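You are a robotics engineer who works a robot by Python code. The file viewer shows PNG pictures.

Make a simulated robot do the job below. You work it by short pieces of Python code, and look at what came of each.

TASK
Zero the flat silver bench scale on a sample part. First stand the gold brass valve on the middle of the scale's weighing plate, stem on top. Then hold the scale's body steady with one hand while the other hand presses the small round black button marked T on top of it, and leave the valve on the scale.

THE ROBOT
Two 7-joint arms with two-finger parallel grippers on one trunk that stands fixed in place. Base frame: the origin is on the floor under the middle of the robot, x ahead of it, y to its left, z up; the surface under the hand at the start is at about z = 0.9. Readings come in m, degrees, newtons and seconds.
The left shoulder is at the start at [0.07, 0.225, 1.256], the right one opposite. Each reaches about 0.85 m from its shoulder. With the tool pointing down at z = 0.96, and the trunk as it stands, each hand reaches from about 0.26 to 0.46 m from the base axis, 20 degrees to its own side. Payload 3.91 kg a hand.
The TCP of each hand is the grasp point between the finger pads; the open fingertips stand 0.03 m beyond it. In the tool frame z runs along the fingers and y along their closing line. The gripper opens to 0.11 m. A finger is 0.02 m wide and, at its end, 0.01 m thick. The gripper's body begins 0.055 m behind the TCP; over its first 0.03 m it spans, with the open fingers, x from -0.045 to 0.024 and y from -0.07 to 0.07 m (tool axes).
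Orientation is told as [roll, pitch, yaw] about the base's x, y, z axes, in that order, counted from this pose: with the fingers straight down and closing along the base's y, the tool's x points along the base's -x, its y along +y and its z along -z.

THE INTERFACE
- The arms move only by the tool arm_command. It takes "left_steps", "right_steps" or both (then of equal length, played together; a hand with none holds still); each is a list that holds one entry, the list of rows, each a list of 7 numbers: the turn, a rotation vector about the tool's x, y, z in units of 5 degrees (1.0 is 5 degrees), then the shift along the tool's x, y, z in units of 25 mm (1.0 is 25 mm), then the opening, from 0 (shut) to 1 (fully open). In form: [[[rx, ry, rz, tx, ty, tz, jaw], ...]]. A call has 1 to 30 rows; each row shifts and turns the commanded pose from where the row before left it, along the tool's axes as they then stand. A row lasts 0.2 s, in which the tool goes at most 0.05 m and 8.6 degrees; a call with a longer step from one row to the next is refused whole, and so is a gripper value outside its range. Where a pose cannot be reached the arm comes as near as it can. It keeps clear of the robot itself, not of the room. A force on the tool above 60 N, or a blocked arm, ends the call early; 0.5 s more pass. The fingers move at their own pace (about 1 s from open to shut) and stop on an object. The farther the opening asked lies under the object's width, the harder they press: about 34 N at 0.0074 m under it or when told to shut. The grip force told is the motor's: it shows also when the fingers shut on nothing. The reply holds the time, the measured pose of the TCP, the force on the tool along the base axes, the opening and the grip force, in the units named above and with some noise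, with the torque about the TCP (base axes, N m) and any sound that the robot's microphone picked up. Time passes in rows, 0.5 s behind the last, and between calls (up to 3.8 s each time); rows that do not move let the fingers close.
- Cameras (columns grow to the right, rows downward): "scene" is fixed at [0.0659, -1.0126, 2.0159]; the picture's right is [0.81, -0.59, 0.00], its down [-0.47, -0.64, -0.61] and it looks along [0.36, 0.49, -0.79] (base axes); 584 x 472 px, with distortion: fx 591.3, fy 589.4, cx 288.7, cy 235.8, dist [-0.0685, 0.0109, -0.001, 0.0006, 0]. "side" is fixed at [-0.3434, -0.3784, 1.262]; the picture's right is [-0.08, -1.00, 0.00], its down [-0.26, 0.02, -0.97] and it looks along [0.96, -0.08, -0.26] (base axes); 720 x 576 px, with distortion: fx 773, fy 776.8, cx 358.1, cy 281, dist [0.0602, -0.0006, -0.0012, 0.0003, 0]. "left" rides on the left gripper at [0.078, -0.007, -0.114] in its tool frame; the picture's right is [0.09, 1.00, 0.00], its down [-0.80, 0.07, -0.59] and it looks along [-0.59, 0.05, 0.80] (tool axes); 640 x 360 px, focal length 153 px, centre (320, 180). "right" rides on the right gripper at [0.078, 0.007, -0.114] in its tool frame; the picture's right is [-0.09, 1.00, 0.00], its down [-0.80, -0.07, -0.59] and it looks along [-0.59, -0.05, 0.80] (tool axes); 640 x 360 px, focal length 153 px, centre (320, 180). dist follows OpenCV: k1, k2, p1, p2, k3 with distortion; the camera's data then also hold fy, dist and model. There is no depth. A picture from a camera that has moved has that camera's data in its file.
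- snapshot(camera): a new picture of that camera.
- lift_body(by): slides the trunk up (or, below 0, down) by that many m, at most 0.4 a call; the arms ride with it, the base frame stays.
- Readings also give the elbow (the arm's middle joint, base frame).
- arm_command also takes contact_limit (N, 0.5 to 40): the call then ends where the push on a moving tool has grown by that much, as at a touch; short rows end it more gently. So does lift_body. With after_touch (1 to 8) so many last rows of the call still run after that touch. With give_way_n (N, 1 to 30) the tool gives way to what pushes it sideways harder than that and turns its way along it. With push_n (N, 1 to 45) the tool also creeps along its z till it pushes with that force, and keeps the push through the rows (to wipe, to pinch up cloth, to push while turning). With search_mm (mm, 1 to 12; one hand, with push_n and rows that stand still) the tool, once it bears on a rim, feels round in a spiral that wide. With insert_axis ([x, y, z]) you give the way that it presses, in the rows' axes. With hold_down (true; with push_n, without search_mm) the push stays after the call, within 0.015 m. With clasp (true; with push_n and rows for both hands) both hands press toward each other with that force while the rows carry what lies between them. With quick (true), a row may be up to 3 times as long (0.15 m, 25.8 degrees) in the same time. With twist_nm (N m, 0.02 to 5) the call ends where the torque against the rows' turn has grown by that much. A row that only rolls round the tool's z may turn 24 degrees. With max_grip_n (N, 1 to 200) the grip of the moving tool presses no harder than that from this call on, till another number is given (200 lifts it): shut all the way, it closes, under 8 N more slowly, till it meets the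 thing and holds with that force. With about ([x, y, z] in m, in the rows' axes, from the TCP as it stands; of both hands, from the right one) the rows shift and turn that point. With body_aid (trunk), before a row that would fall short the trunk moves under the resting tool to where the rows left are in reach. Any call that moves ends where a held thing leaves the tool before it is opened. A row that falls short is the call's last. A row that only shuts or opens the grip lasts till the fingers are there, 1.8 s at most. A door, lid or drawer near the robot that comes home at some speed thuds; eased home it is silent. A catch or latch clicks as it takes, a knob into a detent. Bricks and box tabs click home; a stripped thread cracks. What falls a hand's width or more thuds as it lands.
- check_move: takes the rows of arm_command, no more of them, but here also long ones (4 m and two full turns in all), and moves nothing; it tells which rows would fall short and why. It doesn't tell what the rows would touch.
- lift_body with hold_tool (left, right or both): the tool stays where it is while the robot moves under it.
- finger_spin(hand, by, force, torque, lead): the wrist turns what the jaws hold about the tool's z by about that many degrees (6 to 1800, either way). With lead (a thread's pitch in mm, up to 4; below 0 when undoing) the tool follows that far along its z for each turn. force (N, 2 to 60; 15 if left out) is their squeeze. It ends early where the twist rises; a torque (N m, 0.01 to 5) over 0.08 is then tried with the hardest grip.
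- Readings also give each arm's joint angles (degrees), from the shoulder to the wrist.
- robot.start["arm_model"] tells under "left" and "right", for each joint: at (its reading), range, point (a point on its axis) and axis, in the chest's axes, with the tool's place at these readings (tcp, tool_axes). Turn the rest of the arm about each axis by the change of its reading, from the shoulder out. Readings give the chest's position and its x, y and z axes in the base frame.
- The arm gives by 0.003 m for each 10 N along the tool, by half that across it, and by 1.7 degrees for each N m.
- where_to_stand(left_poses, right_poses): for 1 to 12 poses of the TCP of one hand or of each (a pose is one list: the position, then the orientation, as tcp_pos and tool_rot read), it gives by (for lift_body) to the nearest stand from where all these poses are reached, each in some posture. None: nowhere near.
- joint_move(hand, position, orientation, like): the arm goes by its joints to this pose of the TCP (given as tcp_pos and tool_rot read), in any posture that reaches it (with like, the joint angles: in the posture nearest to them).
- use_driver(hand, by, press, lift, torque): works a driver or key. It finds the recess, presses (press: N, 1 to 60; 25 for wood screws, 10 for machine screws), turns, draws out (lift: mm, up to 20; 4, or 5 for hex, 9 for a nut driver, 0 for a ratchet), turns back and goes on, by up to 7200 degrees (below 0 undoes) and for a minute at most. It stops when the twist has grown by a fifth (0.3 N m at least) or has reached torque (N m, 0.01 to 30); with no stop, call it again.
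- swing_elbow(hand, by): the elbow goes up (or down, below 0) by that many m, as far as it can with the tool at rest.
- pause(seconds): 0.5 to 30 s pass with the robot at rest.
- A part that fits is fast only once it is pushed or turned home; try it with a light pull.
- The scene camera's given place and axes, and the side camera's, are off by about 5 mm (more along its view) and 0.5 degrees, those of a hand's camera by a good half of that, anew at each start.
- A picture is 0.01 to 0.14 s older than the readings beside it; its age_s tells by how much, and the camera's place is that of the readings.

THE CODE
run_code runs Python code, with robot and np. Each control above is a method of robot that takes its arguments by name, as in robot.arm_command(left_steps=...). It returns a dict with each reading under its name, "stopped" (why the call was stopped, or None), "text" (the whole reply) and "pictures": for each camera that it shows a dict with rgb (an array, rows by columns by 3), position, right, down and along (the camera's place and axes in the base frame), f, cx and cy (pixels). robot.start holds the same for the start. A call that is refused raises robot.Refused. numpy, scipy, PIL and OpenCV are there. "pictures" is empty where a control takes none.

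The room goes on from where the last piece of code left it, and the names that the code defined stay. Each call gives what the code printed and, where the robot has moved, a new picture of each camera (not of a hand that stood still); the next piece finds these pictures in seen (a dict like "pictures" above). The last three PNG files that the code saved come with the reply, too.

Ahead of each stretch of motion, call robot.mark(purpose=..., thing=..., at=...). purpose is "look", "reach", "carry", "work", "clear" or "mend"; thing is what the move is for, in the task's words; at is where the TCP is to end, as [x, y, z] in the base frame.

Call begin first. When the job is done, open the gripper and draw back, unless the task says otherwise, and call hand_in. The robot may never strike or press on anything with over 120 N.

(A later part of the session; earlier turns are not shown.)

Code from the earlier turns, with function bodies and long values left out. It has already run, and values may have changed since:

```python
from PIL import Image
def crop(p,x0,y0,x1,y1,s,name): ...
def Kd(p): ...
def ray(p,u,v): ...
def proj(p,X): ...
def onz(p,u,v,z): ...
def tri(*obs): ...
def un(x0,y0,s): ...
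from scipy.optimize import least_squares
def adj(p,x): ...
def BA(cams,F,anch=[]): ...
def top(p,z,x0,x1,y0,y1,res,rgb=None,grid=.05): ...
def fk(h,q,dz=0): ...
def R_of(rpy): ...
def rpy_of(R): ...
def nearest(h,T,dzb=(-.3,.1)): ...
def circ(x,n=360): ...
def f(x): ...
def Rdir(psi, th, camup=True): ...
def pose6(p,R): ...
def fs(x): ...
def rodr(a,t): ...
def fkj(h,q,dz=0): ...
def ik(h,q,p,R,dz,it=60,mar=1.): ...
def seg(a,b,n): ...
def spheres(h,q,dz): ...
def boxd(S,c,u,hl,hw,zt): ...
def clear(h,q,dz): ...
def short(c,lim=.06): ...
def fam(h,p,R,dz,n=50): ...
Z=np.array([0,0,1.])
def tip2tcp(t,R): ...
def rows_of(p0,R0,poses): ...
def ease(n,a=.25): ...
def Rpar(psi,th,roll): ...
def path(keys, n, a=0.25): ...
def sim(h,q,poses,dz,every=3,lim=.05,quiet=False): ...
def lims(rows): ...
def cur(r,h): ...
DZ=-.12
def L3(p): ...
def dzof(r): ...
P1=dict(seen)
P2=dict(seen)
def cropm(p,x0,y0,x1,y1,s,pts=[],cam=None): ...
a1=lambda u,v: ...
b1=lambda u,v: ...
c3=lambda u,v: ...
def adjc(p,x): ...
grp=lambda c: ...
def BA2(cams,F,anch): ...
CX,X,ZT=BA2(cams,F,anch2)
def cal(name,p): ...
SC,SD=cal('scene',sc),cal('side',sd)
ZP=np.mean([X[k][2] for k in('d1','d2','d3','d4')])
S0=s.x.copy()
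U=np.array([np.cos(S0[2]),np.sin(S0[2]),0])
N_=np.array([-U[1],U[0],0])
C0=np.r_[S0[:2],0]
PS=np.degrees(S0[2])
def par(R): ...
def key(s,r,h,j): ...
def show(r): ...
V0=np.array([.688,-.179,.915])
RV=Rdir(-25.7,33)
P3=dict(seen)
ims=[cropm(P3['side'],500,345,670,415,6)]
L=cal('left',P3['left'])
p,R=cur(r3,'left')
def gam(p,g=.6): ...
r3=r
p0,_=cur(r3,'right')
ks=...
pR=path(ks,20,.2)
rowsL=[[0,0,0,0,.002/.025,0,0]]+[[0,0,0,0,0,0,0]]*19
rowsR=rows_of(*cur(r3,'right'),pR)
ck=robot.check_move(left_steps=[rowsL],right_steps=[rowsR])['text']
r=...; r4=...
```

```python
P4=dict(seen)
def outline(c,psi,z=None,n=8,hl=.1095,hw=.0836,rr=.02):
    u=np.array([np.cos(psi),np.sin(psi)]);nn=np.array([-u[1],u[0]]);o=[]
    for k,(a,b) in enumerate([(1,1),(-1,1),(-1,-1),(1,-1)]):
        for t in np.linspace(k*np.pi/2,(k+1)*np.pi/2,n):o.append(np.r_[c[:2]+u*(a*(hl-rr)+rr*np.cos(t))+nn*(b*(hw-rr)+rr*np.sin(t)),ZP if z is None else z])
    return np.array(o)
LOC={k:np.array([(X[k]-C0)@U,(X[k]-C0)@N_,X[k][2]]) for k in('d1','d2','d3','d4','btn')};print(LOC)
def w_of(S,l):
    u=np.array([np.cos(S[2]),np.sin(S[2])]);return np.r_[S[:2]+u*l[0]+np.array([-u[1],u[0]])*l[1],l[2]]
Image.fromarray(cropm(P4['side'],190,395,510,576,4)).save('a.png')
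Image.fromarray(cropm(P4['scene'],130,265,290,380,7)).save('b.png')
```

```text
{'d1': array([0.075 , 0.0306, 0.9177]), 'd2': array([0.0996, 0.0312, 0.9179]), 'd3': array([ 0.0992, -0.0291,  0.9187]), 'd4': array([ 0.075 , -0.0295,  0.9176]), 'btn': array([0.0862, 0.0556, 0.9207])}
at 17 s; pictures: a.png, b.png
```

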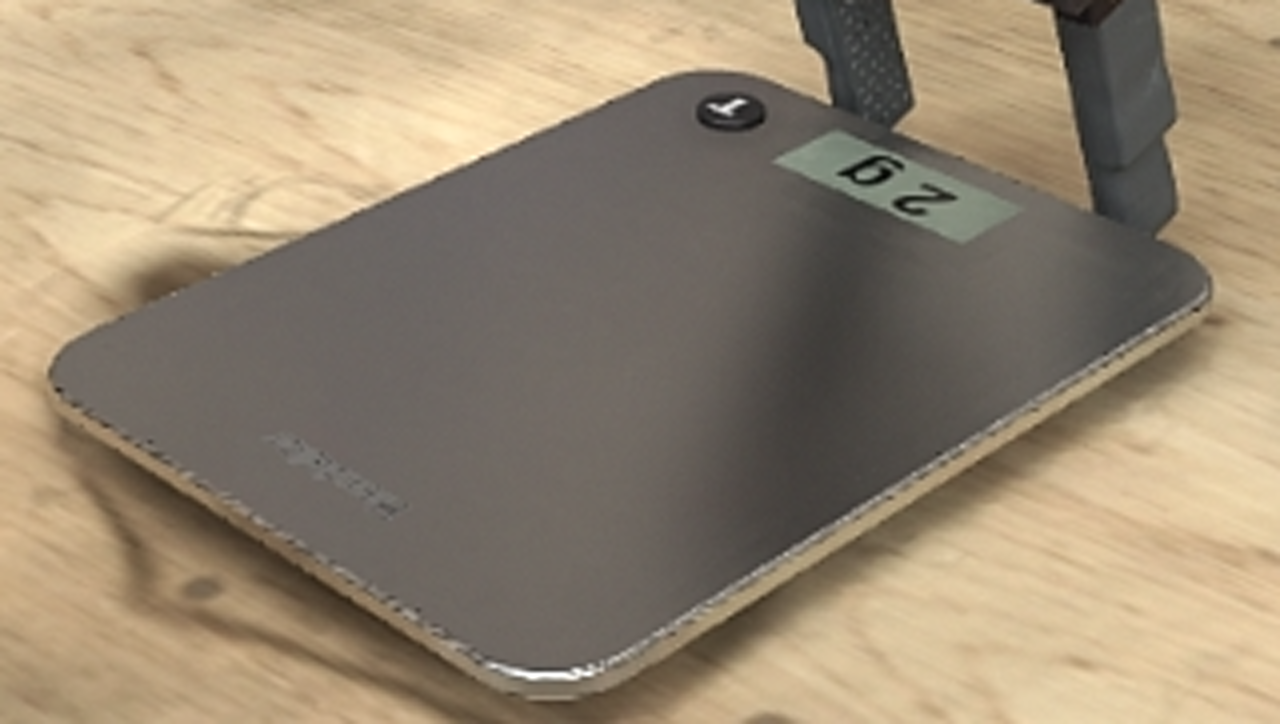

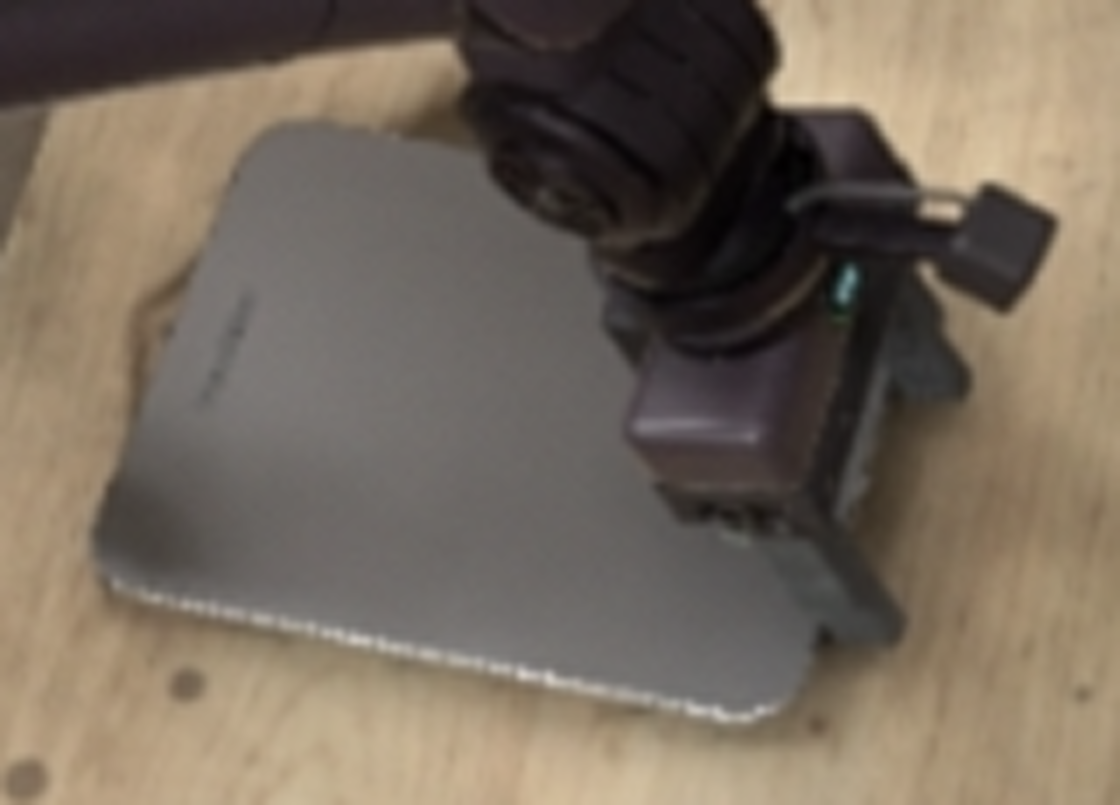

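```python
s4=un(190,395,4);c4=un(130,265,7)
E={'near':[onz(SD,*s4(*p),ZP) for p in[(130,432),(280,528),(420,615)]]+[onz(SC,*c4(*p),ZP) for p in[(222,200),(168,340),(112,490)]],
'left':[onz(SD,*s4(*p),ZP) for p in[(130,313),(380,203),(620,96)]]+[onz(SC,*c4(*p),ZP) for p in[(380,128),(470,145)]],
'far':[onz(SD,*s4(*p),ZP) for p in[(800,92),(980,168),(1080,208)]],
'right':[onz(SD,*s4(*p),ZP) for p in[(660,624),(900,479),(1140,333)]]+[onz(SC,*c4(*p),ZP) for p in[(180,605),(430,660),(660,708)]]}
E={k:np.array(v)[:,:2] for k,v in E.items()}
s=least_squares(fs,np.r_[.28,-.42,S0[2:]]);S1=s.x;print(S1,np.degrees(S1[2]),abs(s.fun).max())
for k,p in dict(d1=(772,161),d2=(836,129),d3=(1024,208),d4=(964,243),btn=(730,107)).items():print(k,onz(SD,*s4(*p),LOC[k][2]),w_of(S1,LOC[k]))
U1=np.array([np.cos(S1[2]),np.sin(S1[2]),0]);N1=np.array([-U1[1],U1[0],0]);C1=np.r_[S1[:2],0];PS1=np.degrees(S1[2])
pl,Rl=cur(r4,'left');vt=Rl.T@(V0-pl);vt[1]=0;print('valve in tool',vt)
RQ=Rdir(-97,33);VQ=C1-.007*U1+(ZP+.015)*Z;tQ=VQ-RQ@vt;print(VQ,tQ)
pL=path([key(0,r4,'left',0),(.12,.662,-.175,.968,-27,33,0,0),(.45,.49,-.245,.99,-55,33,0,0),(.8,.32,-.365,.985,-89,33,0,0),(.93,tQ[0]+.002,tQ[1]+.002,tQ[2]+.022,-96.5,33,0,0),(1,*(tQ+.009*Z),-97,33,0,0)],24,.2)
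qL=sim('left',r4['left_joint angles'],pL,DZ,every=4)
BT=w_of(S1,LOC['btn'])
for psi,th in[(0,70),(25,70),(45,70),(45,75),(60,75)]:
    RB=Rdir(psi,th);tB=BT-RB@[-.01,0,.03]
    pr,_=cur(r4,'right')
    pR=path([key(0,r4,'right',.64),(.3,*(pr+.012*U+.03*Z),PS+3,72,0,.5),(1,*(tB+.025*Z),psi,th,0,0)],24,.2)
    print(psi,th);qR=sim('right',r4['right_joint angles'],pR,DZ,every=24,lim=.07)
    Sa,Na=spheres('left',qL,DZ);Sb_,Nb=spheres('right',qR,DZ);DD=np.linalg.norm(Sa[:,None,:3]-Sb_[None,:,:3],axis=2)-Sa[:,None,3]-Sb_[None,:,3];i,j=np.unravel_index(DD.argmin(),DD.shape);print('  arms',DD.min(),Na[i],Nb[j])
    print(lims(rows_of(*cur(r4,'right'),pR)),robot.check_move(left_steps=[rows_of(*cur(r4,'left'),pL+[(tQ-.003*Z,RQ,0)])],right_steps=[rows_of(*cur(r4,'right'),pR+[(tB-.004*Z,RB,0)])])['text'])
```

```text
[ 0.2766 -0.4231 -0.8566  0.108   0.0838] -49.07760761968829 0.001608258110209565
d1 [ 0.3493 -0.4593  0.9177] [ 0.3489 -0.4597  0.9177]
d2 [ 0.3651 -0.4773  0.9179] [ 0.3655 -0.4779  0.9179]
d3 [ 0.3184 -0.5159  0.9187] [ 0.3196 -0.517   0.9187]
d4 [ 0.3044 -0.4992  0.9176] [ 0.3035 -0.4991  0.9176]
btn [ 0.3739 -0.4514  0.9207] [ 0.3751 -0.4518  0.9207]
valve in tool [-0.0011  0.      0.0198]
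[ 0.272  -0.4178  0.933 ] [ 0.274  -0.4019  0.9447]
   3 [ 0.664 -0.175  0.966] [ 103.   -5. -113.   68.  -34.  -22.  -44.] [0.36 0.18 1.2 ]  {'valve2': (0.039, 'body')}
   7 [ 0.58  -0.205  0.985] [ 108.    0. -111.   85.  -31.  -21.  -46.] [0.36 0.21 1.22]  {'valve2': (0.043, 'body')}
   11 [ 0.464 -0.259  0.99 ] [ 111.   -1. -109.   96.  -24.  -18.  -53.] [0.35 0.2  1.24]  {}
   15 [ 0.365 -0.33   0.988] [ 110.  -10. -107.   93.  -17.   -8.  -62.] [0.35 0.16 1.23]  {}
   19 [ 0.282 -0.395  0.973] [ 107.  -22. -107.   84.  -13.    1.  -68.] [0.33 0.1  1.21]  {}
   23 [ 0.274 -0.402  0.954] [  96.  -22. -102.   81.  -20.   -1.  -80.] [0.34 0.09 1.16]  {'table': (0.047, 'body')}
left worst {'table': (0.024, 'body', 0), 'valve2': (0.022, 'j6', 0)}
0 70
   23 [ 0.374 -0.452  0.977] [ 19. 138. -34. 127. -36.  21. -57.] [ 0.02 -0.43  1.34]  {'lamp': (0.046, 'j6')}
right worst {'lamp': (0.045, 'j5', 7)}
  arms 0.011573482583797014 cam body
(np.float64(4.54), np.float64(0.0078)) every row is in reach
25 70
   23 [ 0.374 -0.452  0.977] [ 17. 138. -36. 122. -30.  31. -83.] [ 0.02 -0.43  1.35]  {'lamp': (0.056, 'j6')}
right worst {'lamp': (0.045, 'j5', 7)}
  arms 0.026156595898524485 cam body
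(np.float64(7.19), np.float64(0.0078)) every row is in reach
45 70
   23 [ 0.374 -0.452  0.977] [  11.  139.  -36.  117.  -26.   40. -101.] [ 0.04 -0.43  1.35]  {'lamp': (0.062, 'j6')}
right worst {'lamp': (0.045, 'j5', 7)}
  arms 0.040586488399885934 cam body
(np.float64(9.31), np.float64(0.0078)) every row is in reach
45 75
   23 [ 0.376 -0.45   0.977] [   7.  141.  -31.  117.  -29.   40. -100.] [ 0.06 -0.42  1.36]  {'lamp': (0.042, 'j5')}
right worst {'lamp': (0.042, 'j5', 23)}
  arms 0.03480564731745883 cam body
(np.float64(9.31), np.float64(0.008)) every row is in reach
60 75
   23 [ 0.376 -0.45   0.977] [   3.  143.  -31.  115.  -26.   45. -114.] [ 0.08 -0.41  1.37]  {'lamp': (0.039, 'j5')}
right worst {'lamp': (0.039, 'j5', 23)}
  arms 0.047234100022395656 cam body
(np.float64(10.91), np.float64(0.008)) every row is in reach
at 17 s; pictures: scene, side
```

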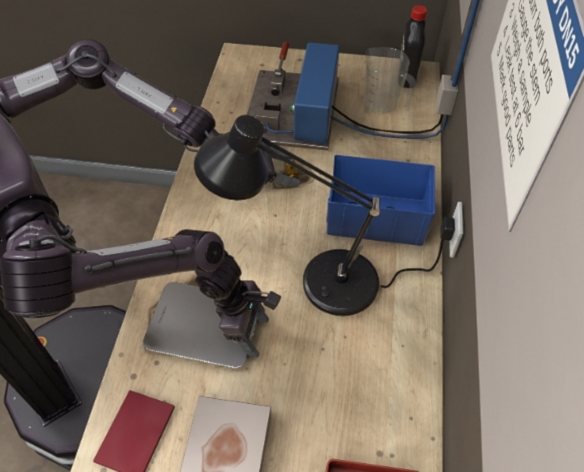

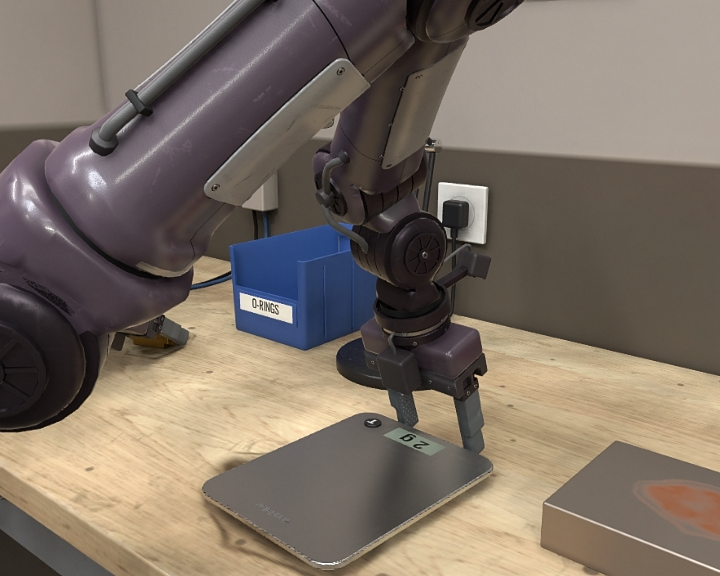

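```python
VQ=C1-.009*U1+(ZP+.015)*Z;tQ=VQ-RQ@vt
pL=path([key(0,r4,'left',0),(.12,.662,-.175,.968,-27,33,0,0),(.45,.49,-.245,.99,-55,33,0,0),(.8,.32,-.36,.982,-89,33,0,0),(.93,tQ[0]+.004,tQ[1]+.005,tQ[2]+.02,-96.5,33,0,0),(1,*(tQ+.009*Z),-97,33,0,0)],22,.2)
RB=Rdir(45,68);tB=BT-RB@[-.009,0,.03]
pR=path([key(0,r4,'right',.64),(.25,*(pr+.012*U+.028*Z),PS+8,71,0,.5),(1,*(tB+.022*Z),45,68,0,0)],20,.15);pR+=pR[-1:]*2
rl,rr=rows_of(*cur(r4,'left'),pL),rows_of(*cur(r4,'right'),pR);print(lims(rl),lims(rr))
sim('right',r4['right_joint angles'],pR,DZ,quiet=True)
ck=robot.check_move(left_steps=[rl],right_steps=[rr])['text'];print(ck)
if ck=='every row is in reach':
    robot.mark(purpose='carry',thing='gold brass valve',at=L3(tQ))
    r=robot.arm_command(left_steps=[rl],right_steps=[rr]);show(r);r5=r;print(tQ,tB)
```

```text
(np.float64(5.73), np.float64(0.0373)) (np.float64(8.82), np.float64(0.0087))
right worst {}
every row is in reach
Traceback (most recent call last):
  File "code22", line 11, in <module>
    r=robot.arm_command(left_steps=[rl],right_steps=[rr]);show(r);r5=r;print(tQ,tB)
Refused: row 17 steps farther than a row can; nothing moved
at 17 s; pictures: scene, side
```

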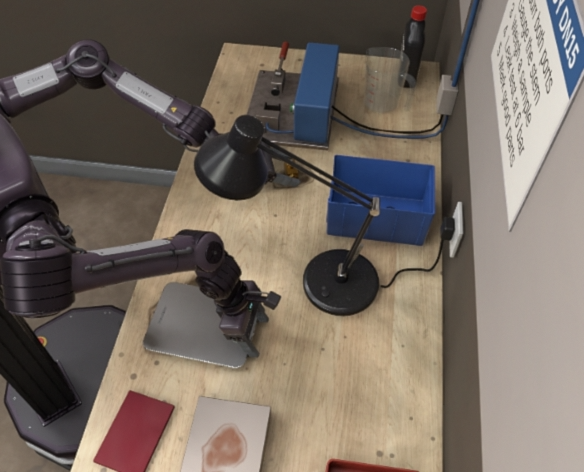

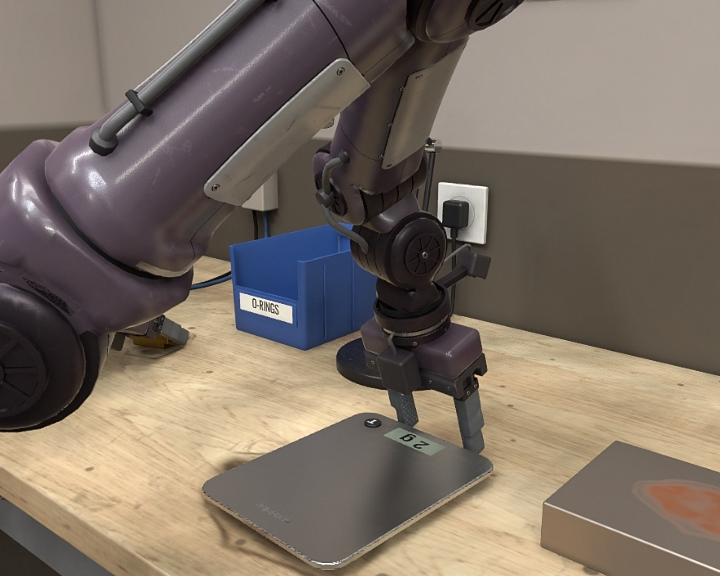

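```python
pR=path([key(0,r4,'right',.64),(.25,*(pr+.012*U+.028*Z),PS+10,71,0,.5),(.6,.37,-.485,.973,2,69,0,.2),(1,*(tB+.022*Z),45,68,0,0)],22,.15)
rr=rows_of(*cur(r4,'right'),pR);print(lims(rl),lims(rr))
sim('right',r4['right_joint angles'],pR,DZ,quiet=True)
ck=robot.check_move(left_steps=[rl],right_steps=[rr])['text'];print(ck)
if ck=='every row is in reach':
    robot.mark(purpose='carry',thing='gold brass valve',at=L3(tQ))
    r=robot.arm_command(left_steps=[rl],right_steps=[rr]);show(r);r5=r;print(tQ,tB)
```

```text
(np.float64(5.73), np.float64(0.0373)) (np.float64(6.99), np.float64(0.0074))
right worst {}
every row is in reach
stopped in row 10 (left hand): the held thing left the tool; the commanded pose is now the measured one t 19.4
left [0.5125, -0.2352, 0.9926] [0.3, 57.3, 129.6] F [0.1, -0.2, 0.6] T [0.01, 0.0, 0.03] gap 0.0001 25.3 
   q [110.3, 1.1, -109.2, 93.6, -27.7, -20.7, -48.8] {'valve2': (0.049, 'body')}
right [0.3624, -0.5062, 0.9711] [0.1, 19.7, 157.3] F [0.1, -0.1, -0.1] T [-0.01, 0.02, 0.01] gap 0.0357 0.1 
   q [23.0, 133.8, -37.0, 123.6, -45.6, 14.8, -43.2] {}
['stopped in row 10 (left hand): the held thing left the tool; the commanded pose is now the measured one']
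[ 0.2727 -0.4004  0.9447] [ 0.373  -0.4538  0.9519]
at 19 s; pictures: scene, right, left, side
```

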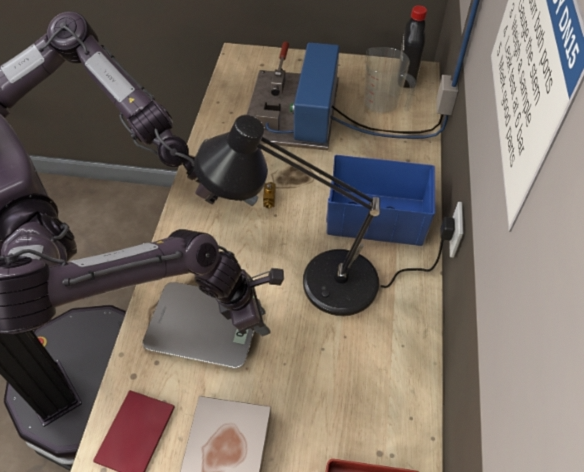

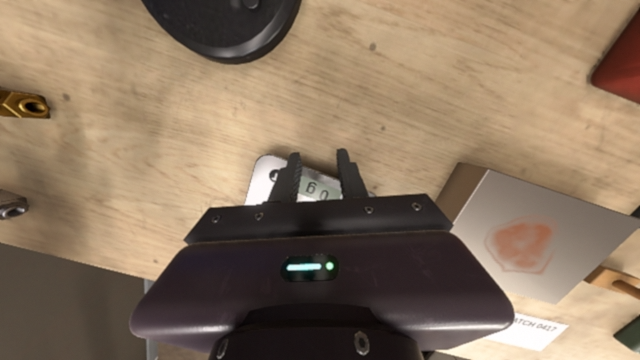

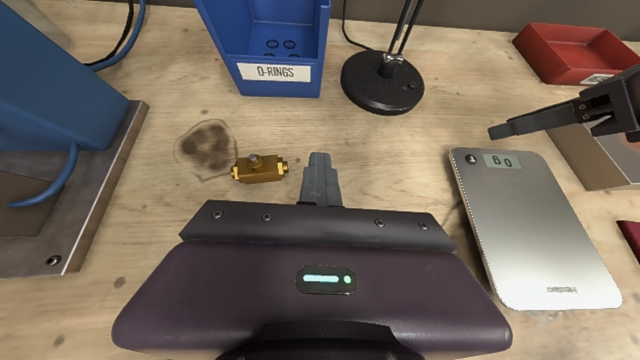

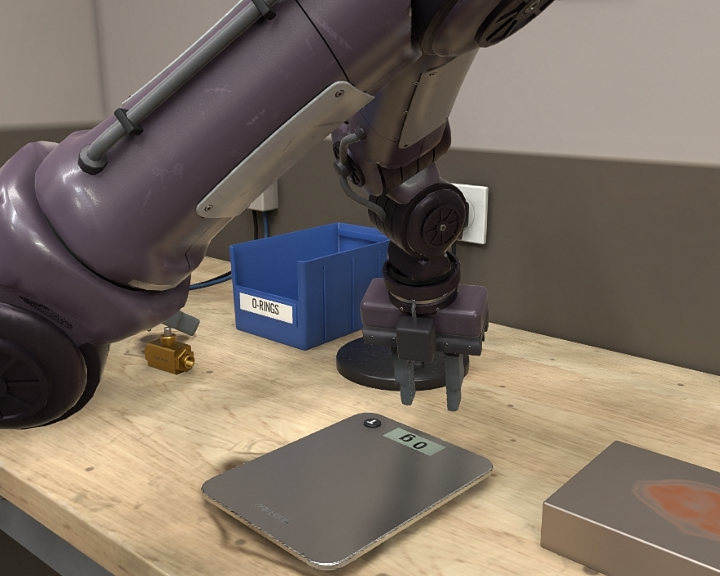

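```python
P5=dict(seen)
Image.fromarray(np.vstack([cropm(P5['side'],130,315,210,385,12),cropm(P5['left'],220,145,300,195,12)])).save('a.png')
Image.fromarray(np.hstack([cropm(P5['scene'],245,170,295,220,12),cropm(P5['right'],0,80,60,130,12)])).save('b.png')
Image.fromarray(cropm(P4['left'],240,115,400,215,8)).save('c.png')
```

```text
at 19 s; pictures: a.png, b.png, c.png
```

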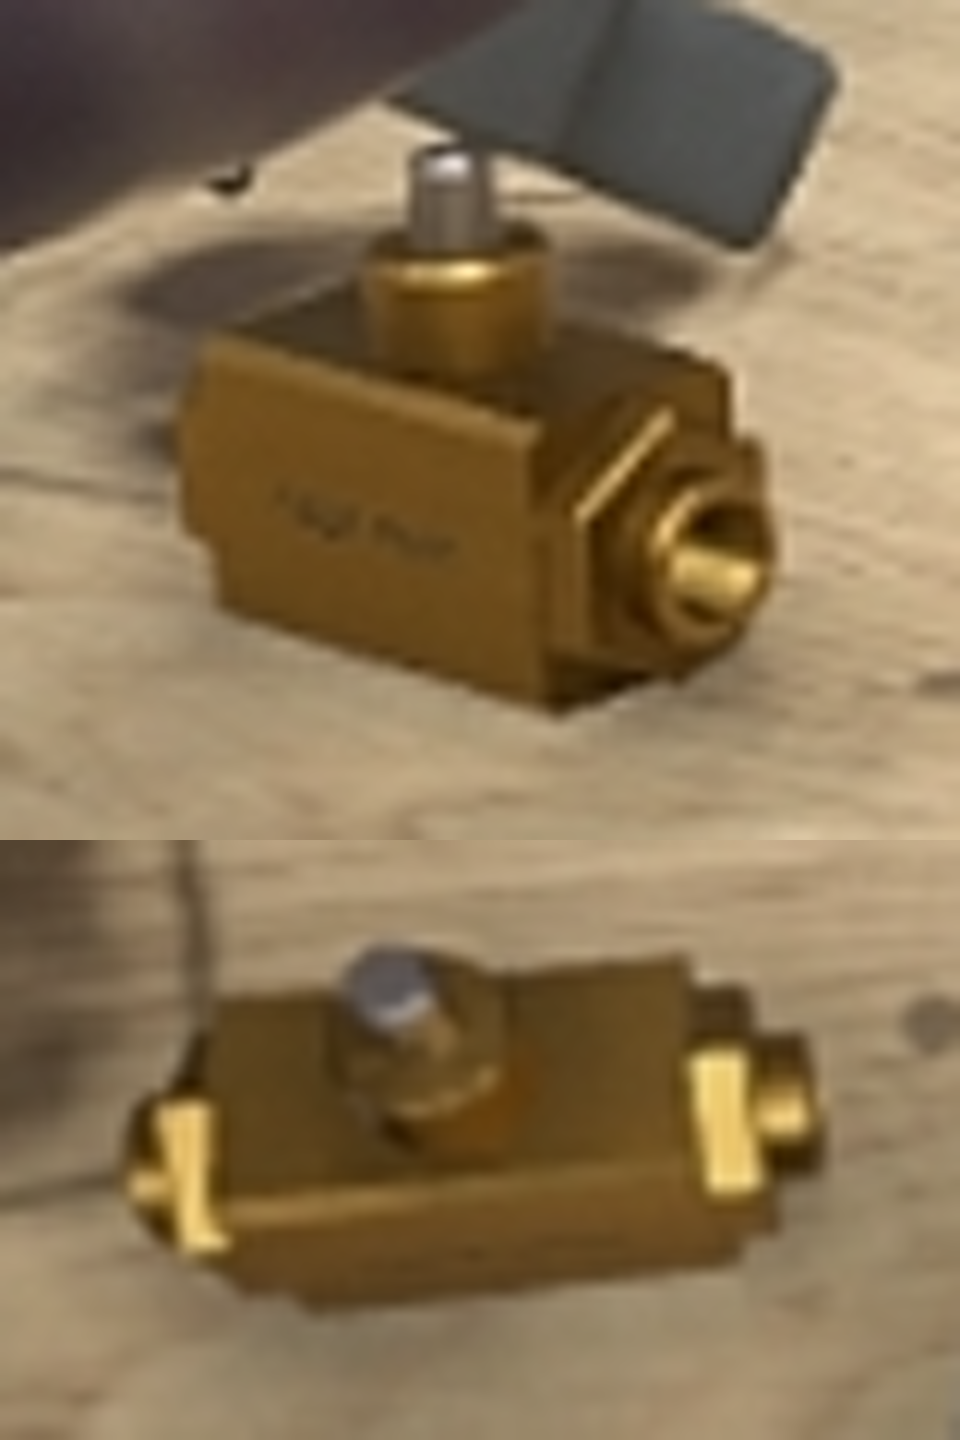

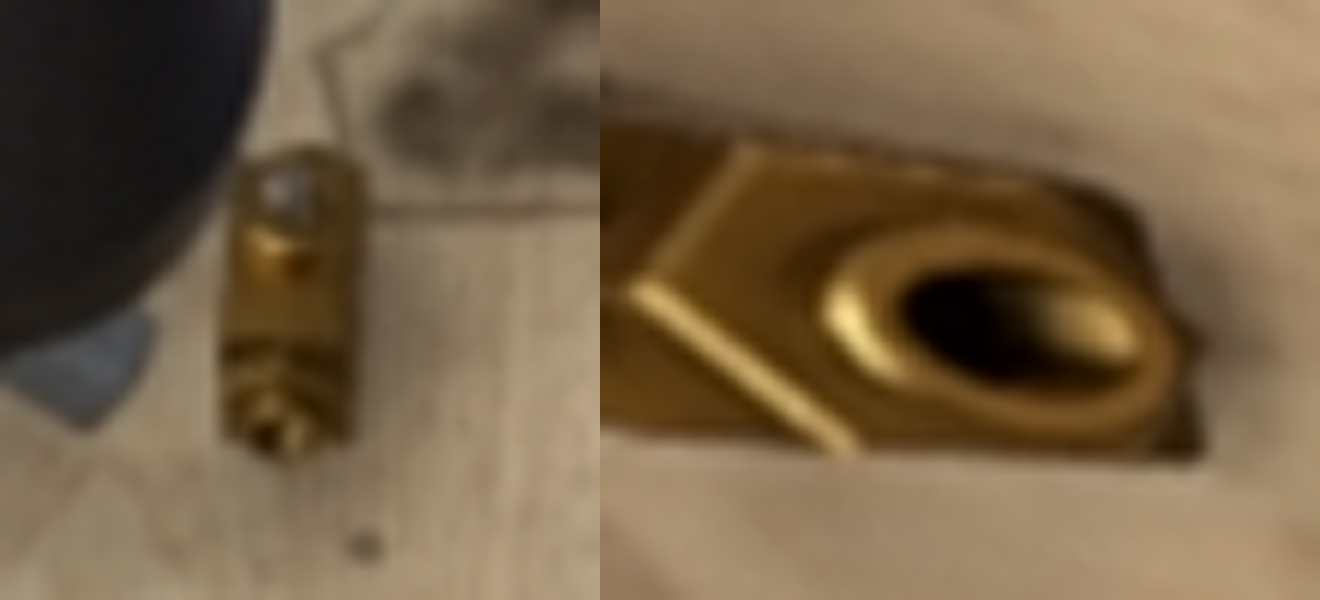

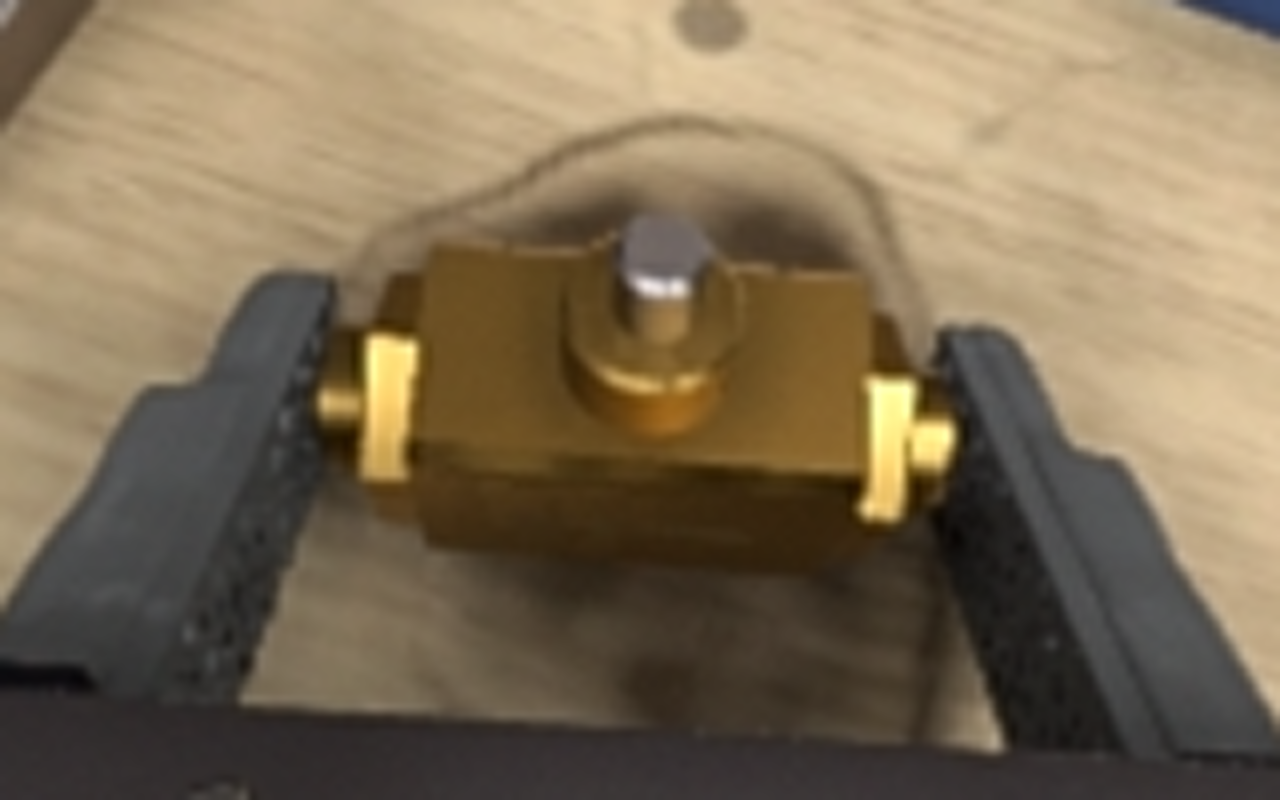

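```python
s5=un(130,315,12);l5=lambda u,v:un(220,145,12)(u,v-840);c5=un(245,170,12);L5=cal('left',P5['left']);R5=cal('right',P5['right'])
print('stem',tri((SD,*s5(452,158)),(L5,*l5(384,982)),(SC,*c5(285,185))))
print('port',tri((SD,*s5(716,562)),(R5,*un(0,80,12)(1020-600,330)),(SC,*c5(284,433))))
for cam,a,b,z in[(SD,s5(222,606),s5(548,716),ZT),(L5,l5(308,1315),l5(745,1262),ZT),(L5,l5(215,1000),l5(692,955),ZT+.03)]:
    a,b=onz(cam,*a,z),onz(cam,*b,z);print(a,b,(a+b)/2,np.degrees(np.arctan2(*(a-b)[1::-1])))
V1=np.r_[tri((SD,*s5(452,158)),(L5,*l5(384,982)),(SC,*c5(285,185)))[0][:2],.915]
def arms(qa,qb,dz=None):
    Sa,Na=spheres('left',qa,DZ);Sb_,Nb=spheres('right',qb,DZ);DD=np.linalg.norm(Sa[:,None,:3]-Sb_[None,:,:3],axis=2)-Sa[:,None,3]-Sb_[None,:,3];i,j=np.unravel_index(DD.argmin(),DD.shape);return round(float(DD.min()),3),Na[i],Nb[j]
def sim2(qa,qb,pa,pb):
    out=[]
    for a,b in zip(pa,pb):
        qa,_=ik('left',qa,a[0],a[1],DZ);qb,_=ik('right',qb,b[0],b[1],DZ);out.append(arms(qa,qb))
    print('arms',min(out),out.index(min(out)))
BIS=(U1-N1)/2**.5;K1=C1-.109*U1+.0836*N1;RH=Rdir(PS1-45,60);tH=K1+.03*BIS+.9145*Z-RH@[.01,0,.03];print(K1,tH)
wH=tH-.035*BIS+.025*Z
pL=path([key(0,r5,'left',0),(.55,.34,-.235,.985,-80,50,0,.5),(1,*wH,PS1-45,60,0,.68)],14,.25);pL+=pL[-1:]*8
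qL=sim('left',r5['left_joint angles'],pL,DZ,every=6)
for th in(38,45):
    ps=44;RG=Rdir(ps,th);tG=V1+.0055*Z-.016*RG[:,2];print('th',th,tG,'low corner',(tG+RG@[-.01,0,.03])[2])
    hv=np.array([np.cos(np.radians(ps)),np.sin(np.radians(ps)),0])
    pR=path([key(0,r5,'right',.32),(.45,.43,-.43,.975,22,th+6,0,.5),(1,*(tG-.04*hv+.025*Z),ps,th,0,.55)],22,.2)
    qR=sim('right',r5['right_joint angles'],pR+[(tG,RG,.5)],DZ,every=4,lim=.08);sim2(r5['left_joint angles'],r5['right_joint angles'],pL,pR)
    RQ=Rdir(50,th);tQ=C1-.007*U1+(ZP+.015+.0055)*Z-.016*RQ[:,2]
    pC=path([(0,*tG,ps,th,0,0),(.2,*(tG-.03*hv+.04*Z),ps,th,0,0),(.85,*(tQ+.02*hv+.022*Z),50,th,0,0),(1,*tQ,50,th,0,0)],16)
    sim('right',qR,pC,DZ,every=4,lim=.08);sim2(qL,qR,pL[-1:]*16,pC)
    print(robot.check_move(left_steps=[rows_of(*cur(r5,'left'),pL[1::2]+pL[-1:]*9)],right_steps=[rows_of(*cur(r5,'right'),pR[1::2]+[(tG,RG,.5)]+pC[1::2])])['text'])
```

```text
stem (array([ 0.5954, -0.2148,  0.9518]), [np.float64(0.001), np.float64(0.001), np.float64(0.0006)])
port (array([ 0.5739, -0.2431,  0.9149]), [np.float64(0.0003), np.float64(0.0004), np.float64(0.0007)])
[ 0.6048 -0.1872  0.9   ] [ 0.5704 -0.2261  0.9   ] [ 0.5876 -0.2067  0.9   ] 48.52878091747774
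[ 0.6017 -0.1856  0.9   ] [ 0.5693 -0.2255  0.9   ] [ 0.5855 -0.2055  0.9   ] 50.877987013227525
[ 0.6213 -0.2029  0.93  ] [ 0.5889 -0.2422  0.93  ] [ 0.6051 -0.2225  0.93  ] 50.543014758041004
[ 0.2684 -0.2859  0.    ] [ 0.2679 -0.2923  0.9355]
   5 [ 0.373 -0.235  0.988] [ 116.    1. -104.  106.  -33.   -3.  -53.] [0.34 0.21 1.27]  {}
   11 [ 0.277 -0.252  0.966] [ 120.   -9. -101.  104.  -38.   10.  -58.] [0.32 0.16 1.28]  {}
   17 [ 0.27  -0.257  0.96 ] [ 120.  -12. -101.  102.  -38.   12.  -59.] [0.32 0.15 1.28]  {}
   21 [ 0.27  -0.257  0.96 ] [ 120.  -12. -101.  102.  -38.   12.  -59.] [0.32 0.15 1.28]  {}
left worst {'valve2': (0.049, 'body', 0)}
th 38 [ 0.5863 -0.2236  0.9304] low corner 0.9040006318093735
   3 [ 0.378 -0.491  0.974] [ 30. 134. -45. 126. -34.  12. -58.] [-0.02 -0.45  1.31]  {}
   7 [ 0.411 -0.454  0.975] [ 36. 130. -55. 126. -17.  15. -79.] [-0.03 -0.47  1.29]  {'lamp': (0.075, 'cam')}
   11 [ 0.45  -0.405  0.974] [ 33. 121. -51. 122. -15.  19. -88.] [ 0.   -0.49  1.26]  {'lamp': (0.068, 'cam'), 'table': (0.079, 'body')}
   15 [ 0.498 -0.339  0.968] [ 25. 105. -35. 118. -24.  18. -95.] [ 0.06 -0.52  1.2 ]  {'lamp': (0.065, 'j5'), 'table': (0.069, 'body')}
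   19 [ 0.547 -0.267  0.958] [  30.   73.  -23.  110.  -53.    5. -108.] [ 0.13 -0.51  1.06]  {'lamp': (0.046, 'j5'), 'table': (0.057, 'body'), 'bin': (0.072, 'body'), 'block': (0.079, 'elbow')}
   22 [ 0.586 -0.224  0.93 ] [  38.   60.  -30.  102.  -56.   -4. -113.] [ 0.18 -0.48  1.02]  {'lamp': (0.071, 'j5'), 'table': (0.03, 'body'), 'bin': (0.07, 'body'), 'block': (0.056, 'elbow')}
right worst {'lamp': (0.046, 'j5', 19), 'table': (0.03, 'body', 22), 'bin': (0.07, 'body', 22), 'block': (0.056, 'elbow', 22)}
arms (0.083, 'body', 'body') 18
   3 [ 0.566 -0.243  0.97 ] [  38.   65.  -26.  106.  -60.    0. -108.] [ 0.17 -0.49  1.04]  {'lamp': (0.034, 'j5'), 'table': (0.07, 'body'), 'bin': (0.071, 'body'), 'block': (0.063, 'elbow')}
   7 [ 0.435 -0.322  0.97 ] [ 26. 119. -46. 126.  -8.  27. -96.] [ 0.02 -0.49  1.26]  {'table': (0.07, 'body')}
   11 [ 0.286 -0.408  0.97 ] [  34.  144.  -78.  129.    7.   51. -112.] [-0.05 -0.42  1.33]  {'table': (0.07, 'body')}
   15 [ 0.264 -0.427  0.948] [  33.  142.  -84.  126.    9.   53. -117.] [-0.05 -0.42  1.33]  {'table': (0.048, 'body'), 'block': (0.061, 'body')}
right worst {'lamp': (0.034, 'j5', 3), 'table': (0.035, 'body', 0), 'bin': (0.069, 'body', 0), 'block': (0.057, 'elbow', 0)}
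arms (0.05, 'body', 'body') 7
every row is in reach
th 45 [ 0.5873 -0.2227  0.9318] low corner 0.9035294372515228
   3 [ 0.378 -0.491  0.974] [ 27. 133. -42. 125. -37.  14. -58.] [-0.01 -0.45  1.32]  {'lamp': (0.076, 'j6')}
   7 [ 0.411 -0.454  0.975] [ 31. 130. -47. 124. -24.  18. -77.] [-0.01 -0.47  1.3 ]  {'lamp': (0.068, 'cam')}
   11 [ 0.45  -0.405  0.974] [ 26. 121. -40. 121. -23.  20. -85.] [ 0.02 -0.49  1.27]  {'lamp': (0.061, 'j6')}
   15 [ 0.498 -0.339  0.968] [  9. 107. -17. 116. -32.  18. -92.] [ 0.08 -0.51  1.22]  {'lamp': (0.033, 'j5'), 'table': (0.078, 'body')}
   19 [ 0.548 -0.266  0.959] [-32. 115.  19. 111. -22.  16. -86.] [ 0.16 -0.49  1.24]  {'lamp': (0.028, 'fore'), 'table': (0.067, 'body'), 'bin': (0.07, 'body')}
   22 [ 0.587 -0.223  0.932] [-47. 126.  27. 105. -13.  13. -79.] [ 0.22 -0.46  1.25]  {'lamp': (0.021, 'fore'), 'table': (0.04, 'body'), 'bin': (0.069, 'body')}
right worst {'lamp': (0.021, 'fore', 22), 'table': (0.04, 'body', 22), 'bin': (0.069, 'body', 22)}
arms (0.082, 'body', 'body') 17
   3 [ 0.567 -0.242  0.972] [-36. 121.  24. 109. -19.  16. -81.] [ 0.18 -0.48  1.26]  {'lamp': (0.01, 'fore'), 'bin': (0.07, 'body')}
   7 [ 0.436 -0.321  0.972] [ 28. 116. -39. 126. -24.  25. -97.] [ 0.03 -0.5   1.25]  {'lamp': (0.061, 'j6')}
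   11 [ 0.287 -0.407  0.972] [  39.  144.  -72.  131.   -9.   48. -115.] [-0.07 -0.42  1.32]  {}
   15 [ 0.265 -0.426  0.95 ] [  38.  144.  -78.  128.   -8.   49. -121.] [-0.07 -0.42  1.32]  {'table': (0.058, 'body'), 'block': (0.074, 'body')}
right worst {'lamp': (0.01, 'fore', 3), 'table': (0.045, 'body', 0), 'bin': (0.069, 'body', 0), 'block': (0.074, 'body', 15)}
arms (0.047, 'body', 'body') 7
every row is in reach
at 19 s; pictures: scene, side
```

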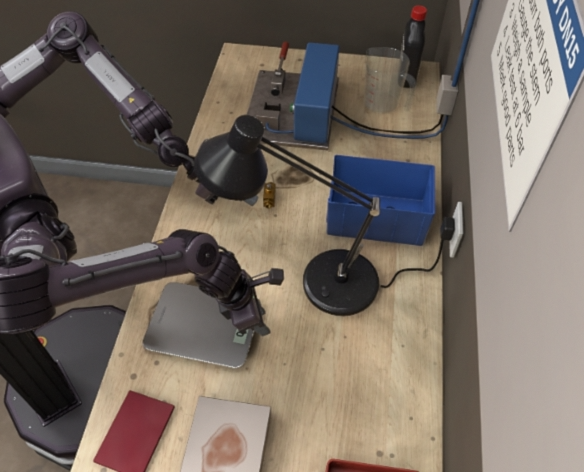

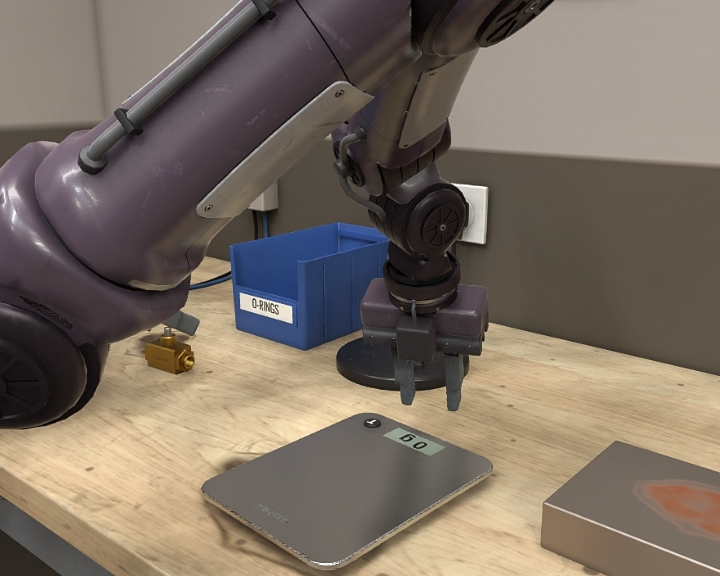

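```python
V1=np.array([.5958,-.2148,.915]);ps=50.5;th=34;hv=np.array([np.cos(np.radians(ps)),np.sin(np.radians(ps)),0])
RG=Rdir(ps,th);tG=V1+.0055*Z-.014*RG[:,2];print(tG,'low corner',(tG+RG@[-.01,0,.03])[2])
wG=tG-.055*hv+.018*Z
for nm,p in[('pre',wG),('grasp',tG),('lift',tG-.04*hv+.025*Z)]:
    print(nm);fam('right',p,RG,DZ,60)
pR=path([key(0,r5,'right',.32),(.5,.435,-.425,.972,30,41,0,.5),(1,*wG,ps,th,0,.55)],20,.2)
qR=sim('right',r5['right_joint angles'],pR+[(tG,RG,.5)],DZ,every=2,lim=.08)
```

```text
[ 0.5884 -0.2238  0.9283] low corner 0.9032625378189176
pre
    [ -65.  100.   54.  107.  -24.   21. -103.] [ 0.14 -0.52  1.16] {'table': (0.041, 'body')}
    [-47. 105.  32. 107. -17.  22. -99.] [ 0.14 -0.51  1.18] {'table': (0.041, 'body')}
    [-37. 146. -14. 105.  41.  16. -69.] [ 0.23 -0.4   1.32] {'lamp': (0.019, 'fore'), 'table': (0.041, 'body')}
    [-37. 112.  15. 108.  -6.  23. -94.] [ 0.15 -0.5   1.22] {'table': (0.041, 'body')}
    [  23.   42.    8.   98.  -83.   -7. -131.] [ 0.17 -0.43  0.94] {'table': (-0.026, 'elbow')}
    [  28.   70.  -21.  104.  -53.   12. -118.] [ 0.14 -0.5   1.05] {'table': (0.041, 'body')}
    [  47.   78.  -48.  105.  -41.   17. -112.] [ 0.13 -0.52  1.09] {'table': (0.041, 'body')}
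    [  90.   81.  -97.  106.  -30.   19. -107.] [ 0.14 -0.52  1.13] {'table': (0.041, 'body')}
    [ 104.   81. -113.  107.  -27.   20. -105.] [ 0.14 -0.52  1.14] {'table': (0.041, 'body')}
    [ 120.   79. -132.  107.  -23.   21. -102.] [ 0.14 -0.52  1.16] {'table': (0.041, 'body')}
    [124.   2. 138.  99.  83.  -7. -50.] [ 0.33 -0.25  1.29] {'lamp': (-0.017, 'fore'), 'table': (0.041, 'body')}
grasp
    [-62. 115.  42. 102. -10.  18. -94.] [ 0.2  -0.49  1.19] {'table': (0.023, 'body'), 'bin': (0.059, 'body')}
    [-51. 123.  23. 102.   4.  18. -86.] [ 0.21 -0.47  1.23] {'lamp': (0.053, 'fore'), 'table': (0.023, 'body'), 'bin': (0.059, 'body')}
    [-45. 146.  -2. 101.  35.  13. -67.] [ 0.26 -0.39  1.3 ] {'lamp': (0.001, 'fore'), 'table': (0.023, 'body')}
    [  28.   38.   -1.   93.  -78.  -12. -133.] [ 0.2  -0.41  0.94] {'table': (-0.03, 'elbow'), 'bin': (0.059, 'body')}
    [  38.  -22.   33.   99.   50. -113.   62.] [ 0.26 -0.12  0.92] {'table': (-0.011, 'elbow'), 'bin': (0.059, 'body')}
    [  40.   62.  -35.   98.  -52.    6. -119.] [ 0.18 -0.48  1.03] {'table': (0.023, 'body'), 'bin': (0.059, 'body'), 'block': (0.059, 'elbow')}
    [  54.   68.  -55.  100.  -42.   11. -113.] [ 0.18 -0.5   1.07] {'table': (0.023, 'body')}
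    [  70.   71.  -76.  101.  -34.   13. -108.] [ 0.18 -0.5   1.1 ] {'table': (0.023, 'body'), 'bin': (0.059, 'body')}
    [122.  -0. 146.  94.  75. -10. -45.] [ 0.33 -0.23  1.28] {'lamp': (-0.007, 'fore'), 'table': (0.023, 'body'), 'bin': (0.059, 'body')}
    [ 123.   62. -146.  102.   -5.   18.  -91.] [ 0.2  -0.49  1.2 ] {'table': (0.023, 'body'), 'bin': (0.059, 'body')}
lift
    [ -59.  104.   48.  106.  -21.   20. -100.] [ 0.15 -0.51  1.17] {'table': (0.048, 'body'), 'bin': (0.059, 'body')}
    [-37. 146. -12. 105.  39.  16. -67.] [ 0.23 -0.4   1.32] {'lamp': (0.011, 'fore'), 'table': (0.048, 'body'), 'bin': (0.059, 'body')}
    [-37. 118.  13. 107.   0.  22. -88.] [ 0.17 -0.49  1.24] {'lamp': (0.057, 'fore'), 'table': (0.048, 'body'), 'bin': (0.059, 'body')}
    [  26.   41.    5.   98.  -83.   -8. -130.] [ 0.19 -0.42  0.94] {'table': (-0.024, 'elbow'), 'bin': (0.059, 'body')}
    [  28.   61.  -15.  102.  -62.    6. -121.] [ 0.16 -0.49  1.01] {'lamp': (0.057, 'j5'), 'table': (0.047, 'elbow'), 'bin': (0.059, 'body'), 'block': (0.049, 'elbow')}
    [  42.   73.  -39.  104.  -47.   13. -114.] [ 0.15 -0.51  1.07] {'lamp': (0.057, 'j5'), 'table': (0.048, 'body'), 'bin': (0.059, 'body')}
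    [  55.   76.  -55.  105.  -41.   16. -110.] [ 0.15 -0.51  1.1 ] {'lamp': (0.058, 'j5'), 'table': (0.048, 'body'), 'bin': (0.059, 'body')}
    [  80.   79.  -84.  105.  -34.   18. -107.] [ 0.15 -0.52  1.12] {'lamp': (0.059, 'j5'), 'table': (0.048, 'body'), 'bin': (0.059, 'body')}
    [ 103.   78. -111.  106.  -28.   19. -103.] [ 0.15 -0.51  1.15] {'table': (0.048, 'body'), 'bin': (0.059, 'body')}
    [ 125.   75. -138.  106.  -19.   21.  -99.] [ 0.15 -0.51  1.18] {'table': (0.048, 'body'), 'bin': (0.059, 'body')}
    [129.   6. 146.  99.  74.  -2. -50.] [ 0.31 -0.27  1.31] {'lamp': (-0.023, 'fore'), 'table': (0.048, 'body'), 'bin': (0.059, 'body')}
   1 [ 0.367 -0.502  0.971] [ 25. 134. -40. 124. -41.  13. -49.] [-0.   -0.45  1.32]  {'lamp': (0.074, 'j6')}
   3 [ 0.379 -0.49   0.972] [ 31. 134. -48. 126. -31.  12. -63.] [-0.02 -0.45  1.31]  {}
   5 [ 0.396 -0.471  0.972] [ 35. 132. -55. 126. -20.  16. -77.] [-0.03 -0.46  1.3 ]  {}
   7 [ 0.414 -0.449  0.972] [ 36. 128. -58. 123. -13.  21. -86.] [-0.02 -0.47  1.28]  {}
   9 [ 0.435 -0.425  0.972] [ 35. 123. -57. 120. -11.  25. -92.] [-0.01 -0.49  1.26]  {'lamp': (0.076, 'cam'), 'table': (0.075, 'body')}
   11 [ 0.458 -0.396  0.97 ] [ 32. 117. -52. 118. -12.  27. -96.] [ 0.02 -0.5   1.24]  {'lamp': (0.074, 'cam'), 'table': (0.07, 'body')}
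   13 [ 0.485 -0.361  0.965] [  28.  108.  -44.  115.  -17.   27. -100.] [ 0.04 -0.51  1.21]  {'lamp': (0.077, 'cam'), 'table': (0.062, 'body')}
   15 [ 0.514 -0.321  0.957] [  24.   95.  -33.  111.  -29.   24. -106.] [ 0.08 -0.52  1.16]  {'lamp': (0.075, 'j5'), 'table': (0.052, 'body')}
   17 [ 0.541 -0.283  0.95 ] [  29.   79.  -28.  106.  -44.   17. -114.] [ 0.12 -0.52  1.09]  {'lamp': (0.066, 'j5'), 'table': (0.044, 'body'), 'bin': (0.066, 'body')}
   19 [ 0.553 -0.266  0.946] [  33.   73.  -29.  105.  -48.   14. -116.] [ 0.14 -0.51  1.07]  {'lamp': (0.065, 'j5'), 'table': (0.041, 'body'), 'bin': (0.06, 'body')}
   20 [ 0.588 -0.224  0.928] [  40.   61.  -34.   98.  -52.    6. -119.] [ 0.18 -0.48  1.03]  {'table': (0.023, 'body'), 'bin': (0.059, 'body'), 'block': (0.058, 'elbow')}
right worst {'lamp': (0.065, 'j5', 18), 'table': (0.023, 'body', 20), 'bin': (0.059, 'body', 20), 'block': (0.058, 'elbow', 20)}
at 19 s; pictures: none, as the robot has not moved
```

```python
pL=path([key(0,r5,'left',0),(.55,.34,-.235,.985,-80,50,0,.5),(1,*wH,PS1-45,60,0,.68)],14,.25);pL+=pL[-1:]*6
sim2(r5['left_joint angles'],r5['right_joint angles'],pL,pR)
rl,rr=rows_of(*cur(r5,'left'),pL),rows_of(*cur(r5,'right'),pR);print(lims(rl),lims(rr))
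ck=robot.check_move(left_steps=[rl],right_steps=[rr])['text'];print(ck)
if ck=='every row is in reach':
    robot.mark(purpose='mend',thing='gold brass valve: grip it anew by its flat sides',at=L3(tG))
    r=robot.arm_command(left_steps=[rl],right_steps=[rr]);show(r);r6=r;print(wH,wG,r['right_elbow'])
```

```text
arms (0.09, 'body', 'upper') 19
(np.float64(5.9), np.float64(0.0308)) (np.float64(8.42), np.float64(0.0262))
every row is in reach
None t 24.4
left [0.2716, -0.2577, 0.9608] [0.1, 29.8, 85.8] F [0.1, 0.2, -1.1] T [0.01, 0.0, 0.01] gap 0.074 0.1 
   q [120.6, -11.3, -100.8, 102.9, -38.3, 11.4, -58.5] {}
right [0.5529, -0.2684, 0.9446] [-0.3, 55.9, -129.9] F [-1.0, -0.3, 0.2] T [0.0, 0.04, 0.0] gap 0.0608 0.0 
   q [32.8, 74.7, -30.5, 105.6, -46.5, 14.2, -114.9] {'table': (0.041, 'body')}
[]
[ 0.2704 -0.2574  0.9605] [ 0.5534 -0.2662  0.9463] [0.1311, -0.511, 1.071]
at 24 s; pictures: scene, right, left, side
```

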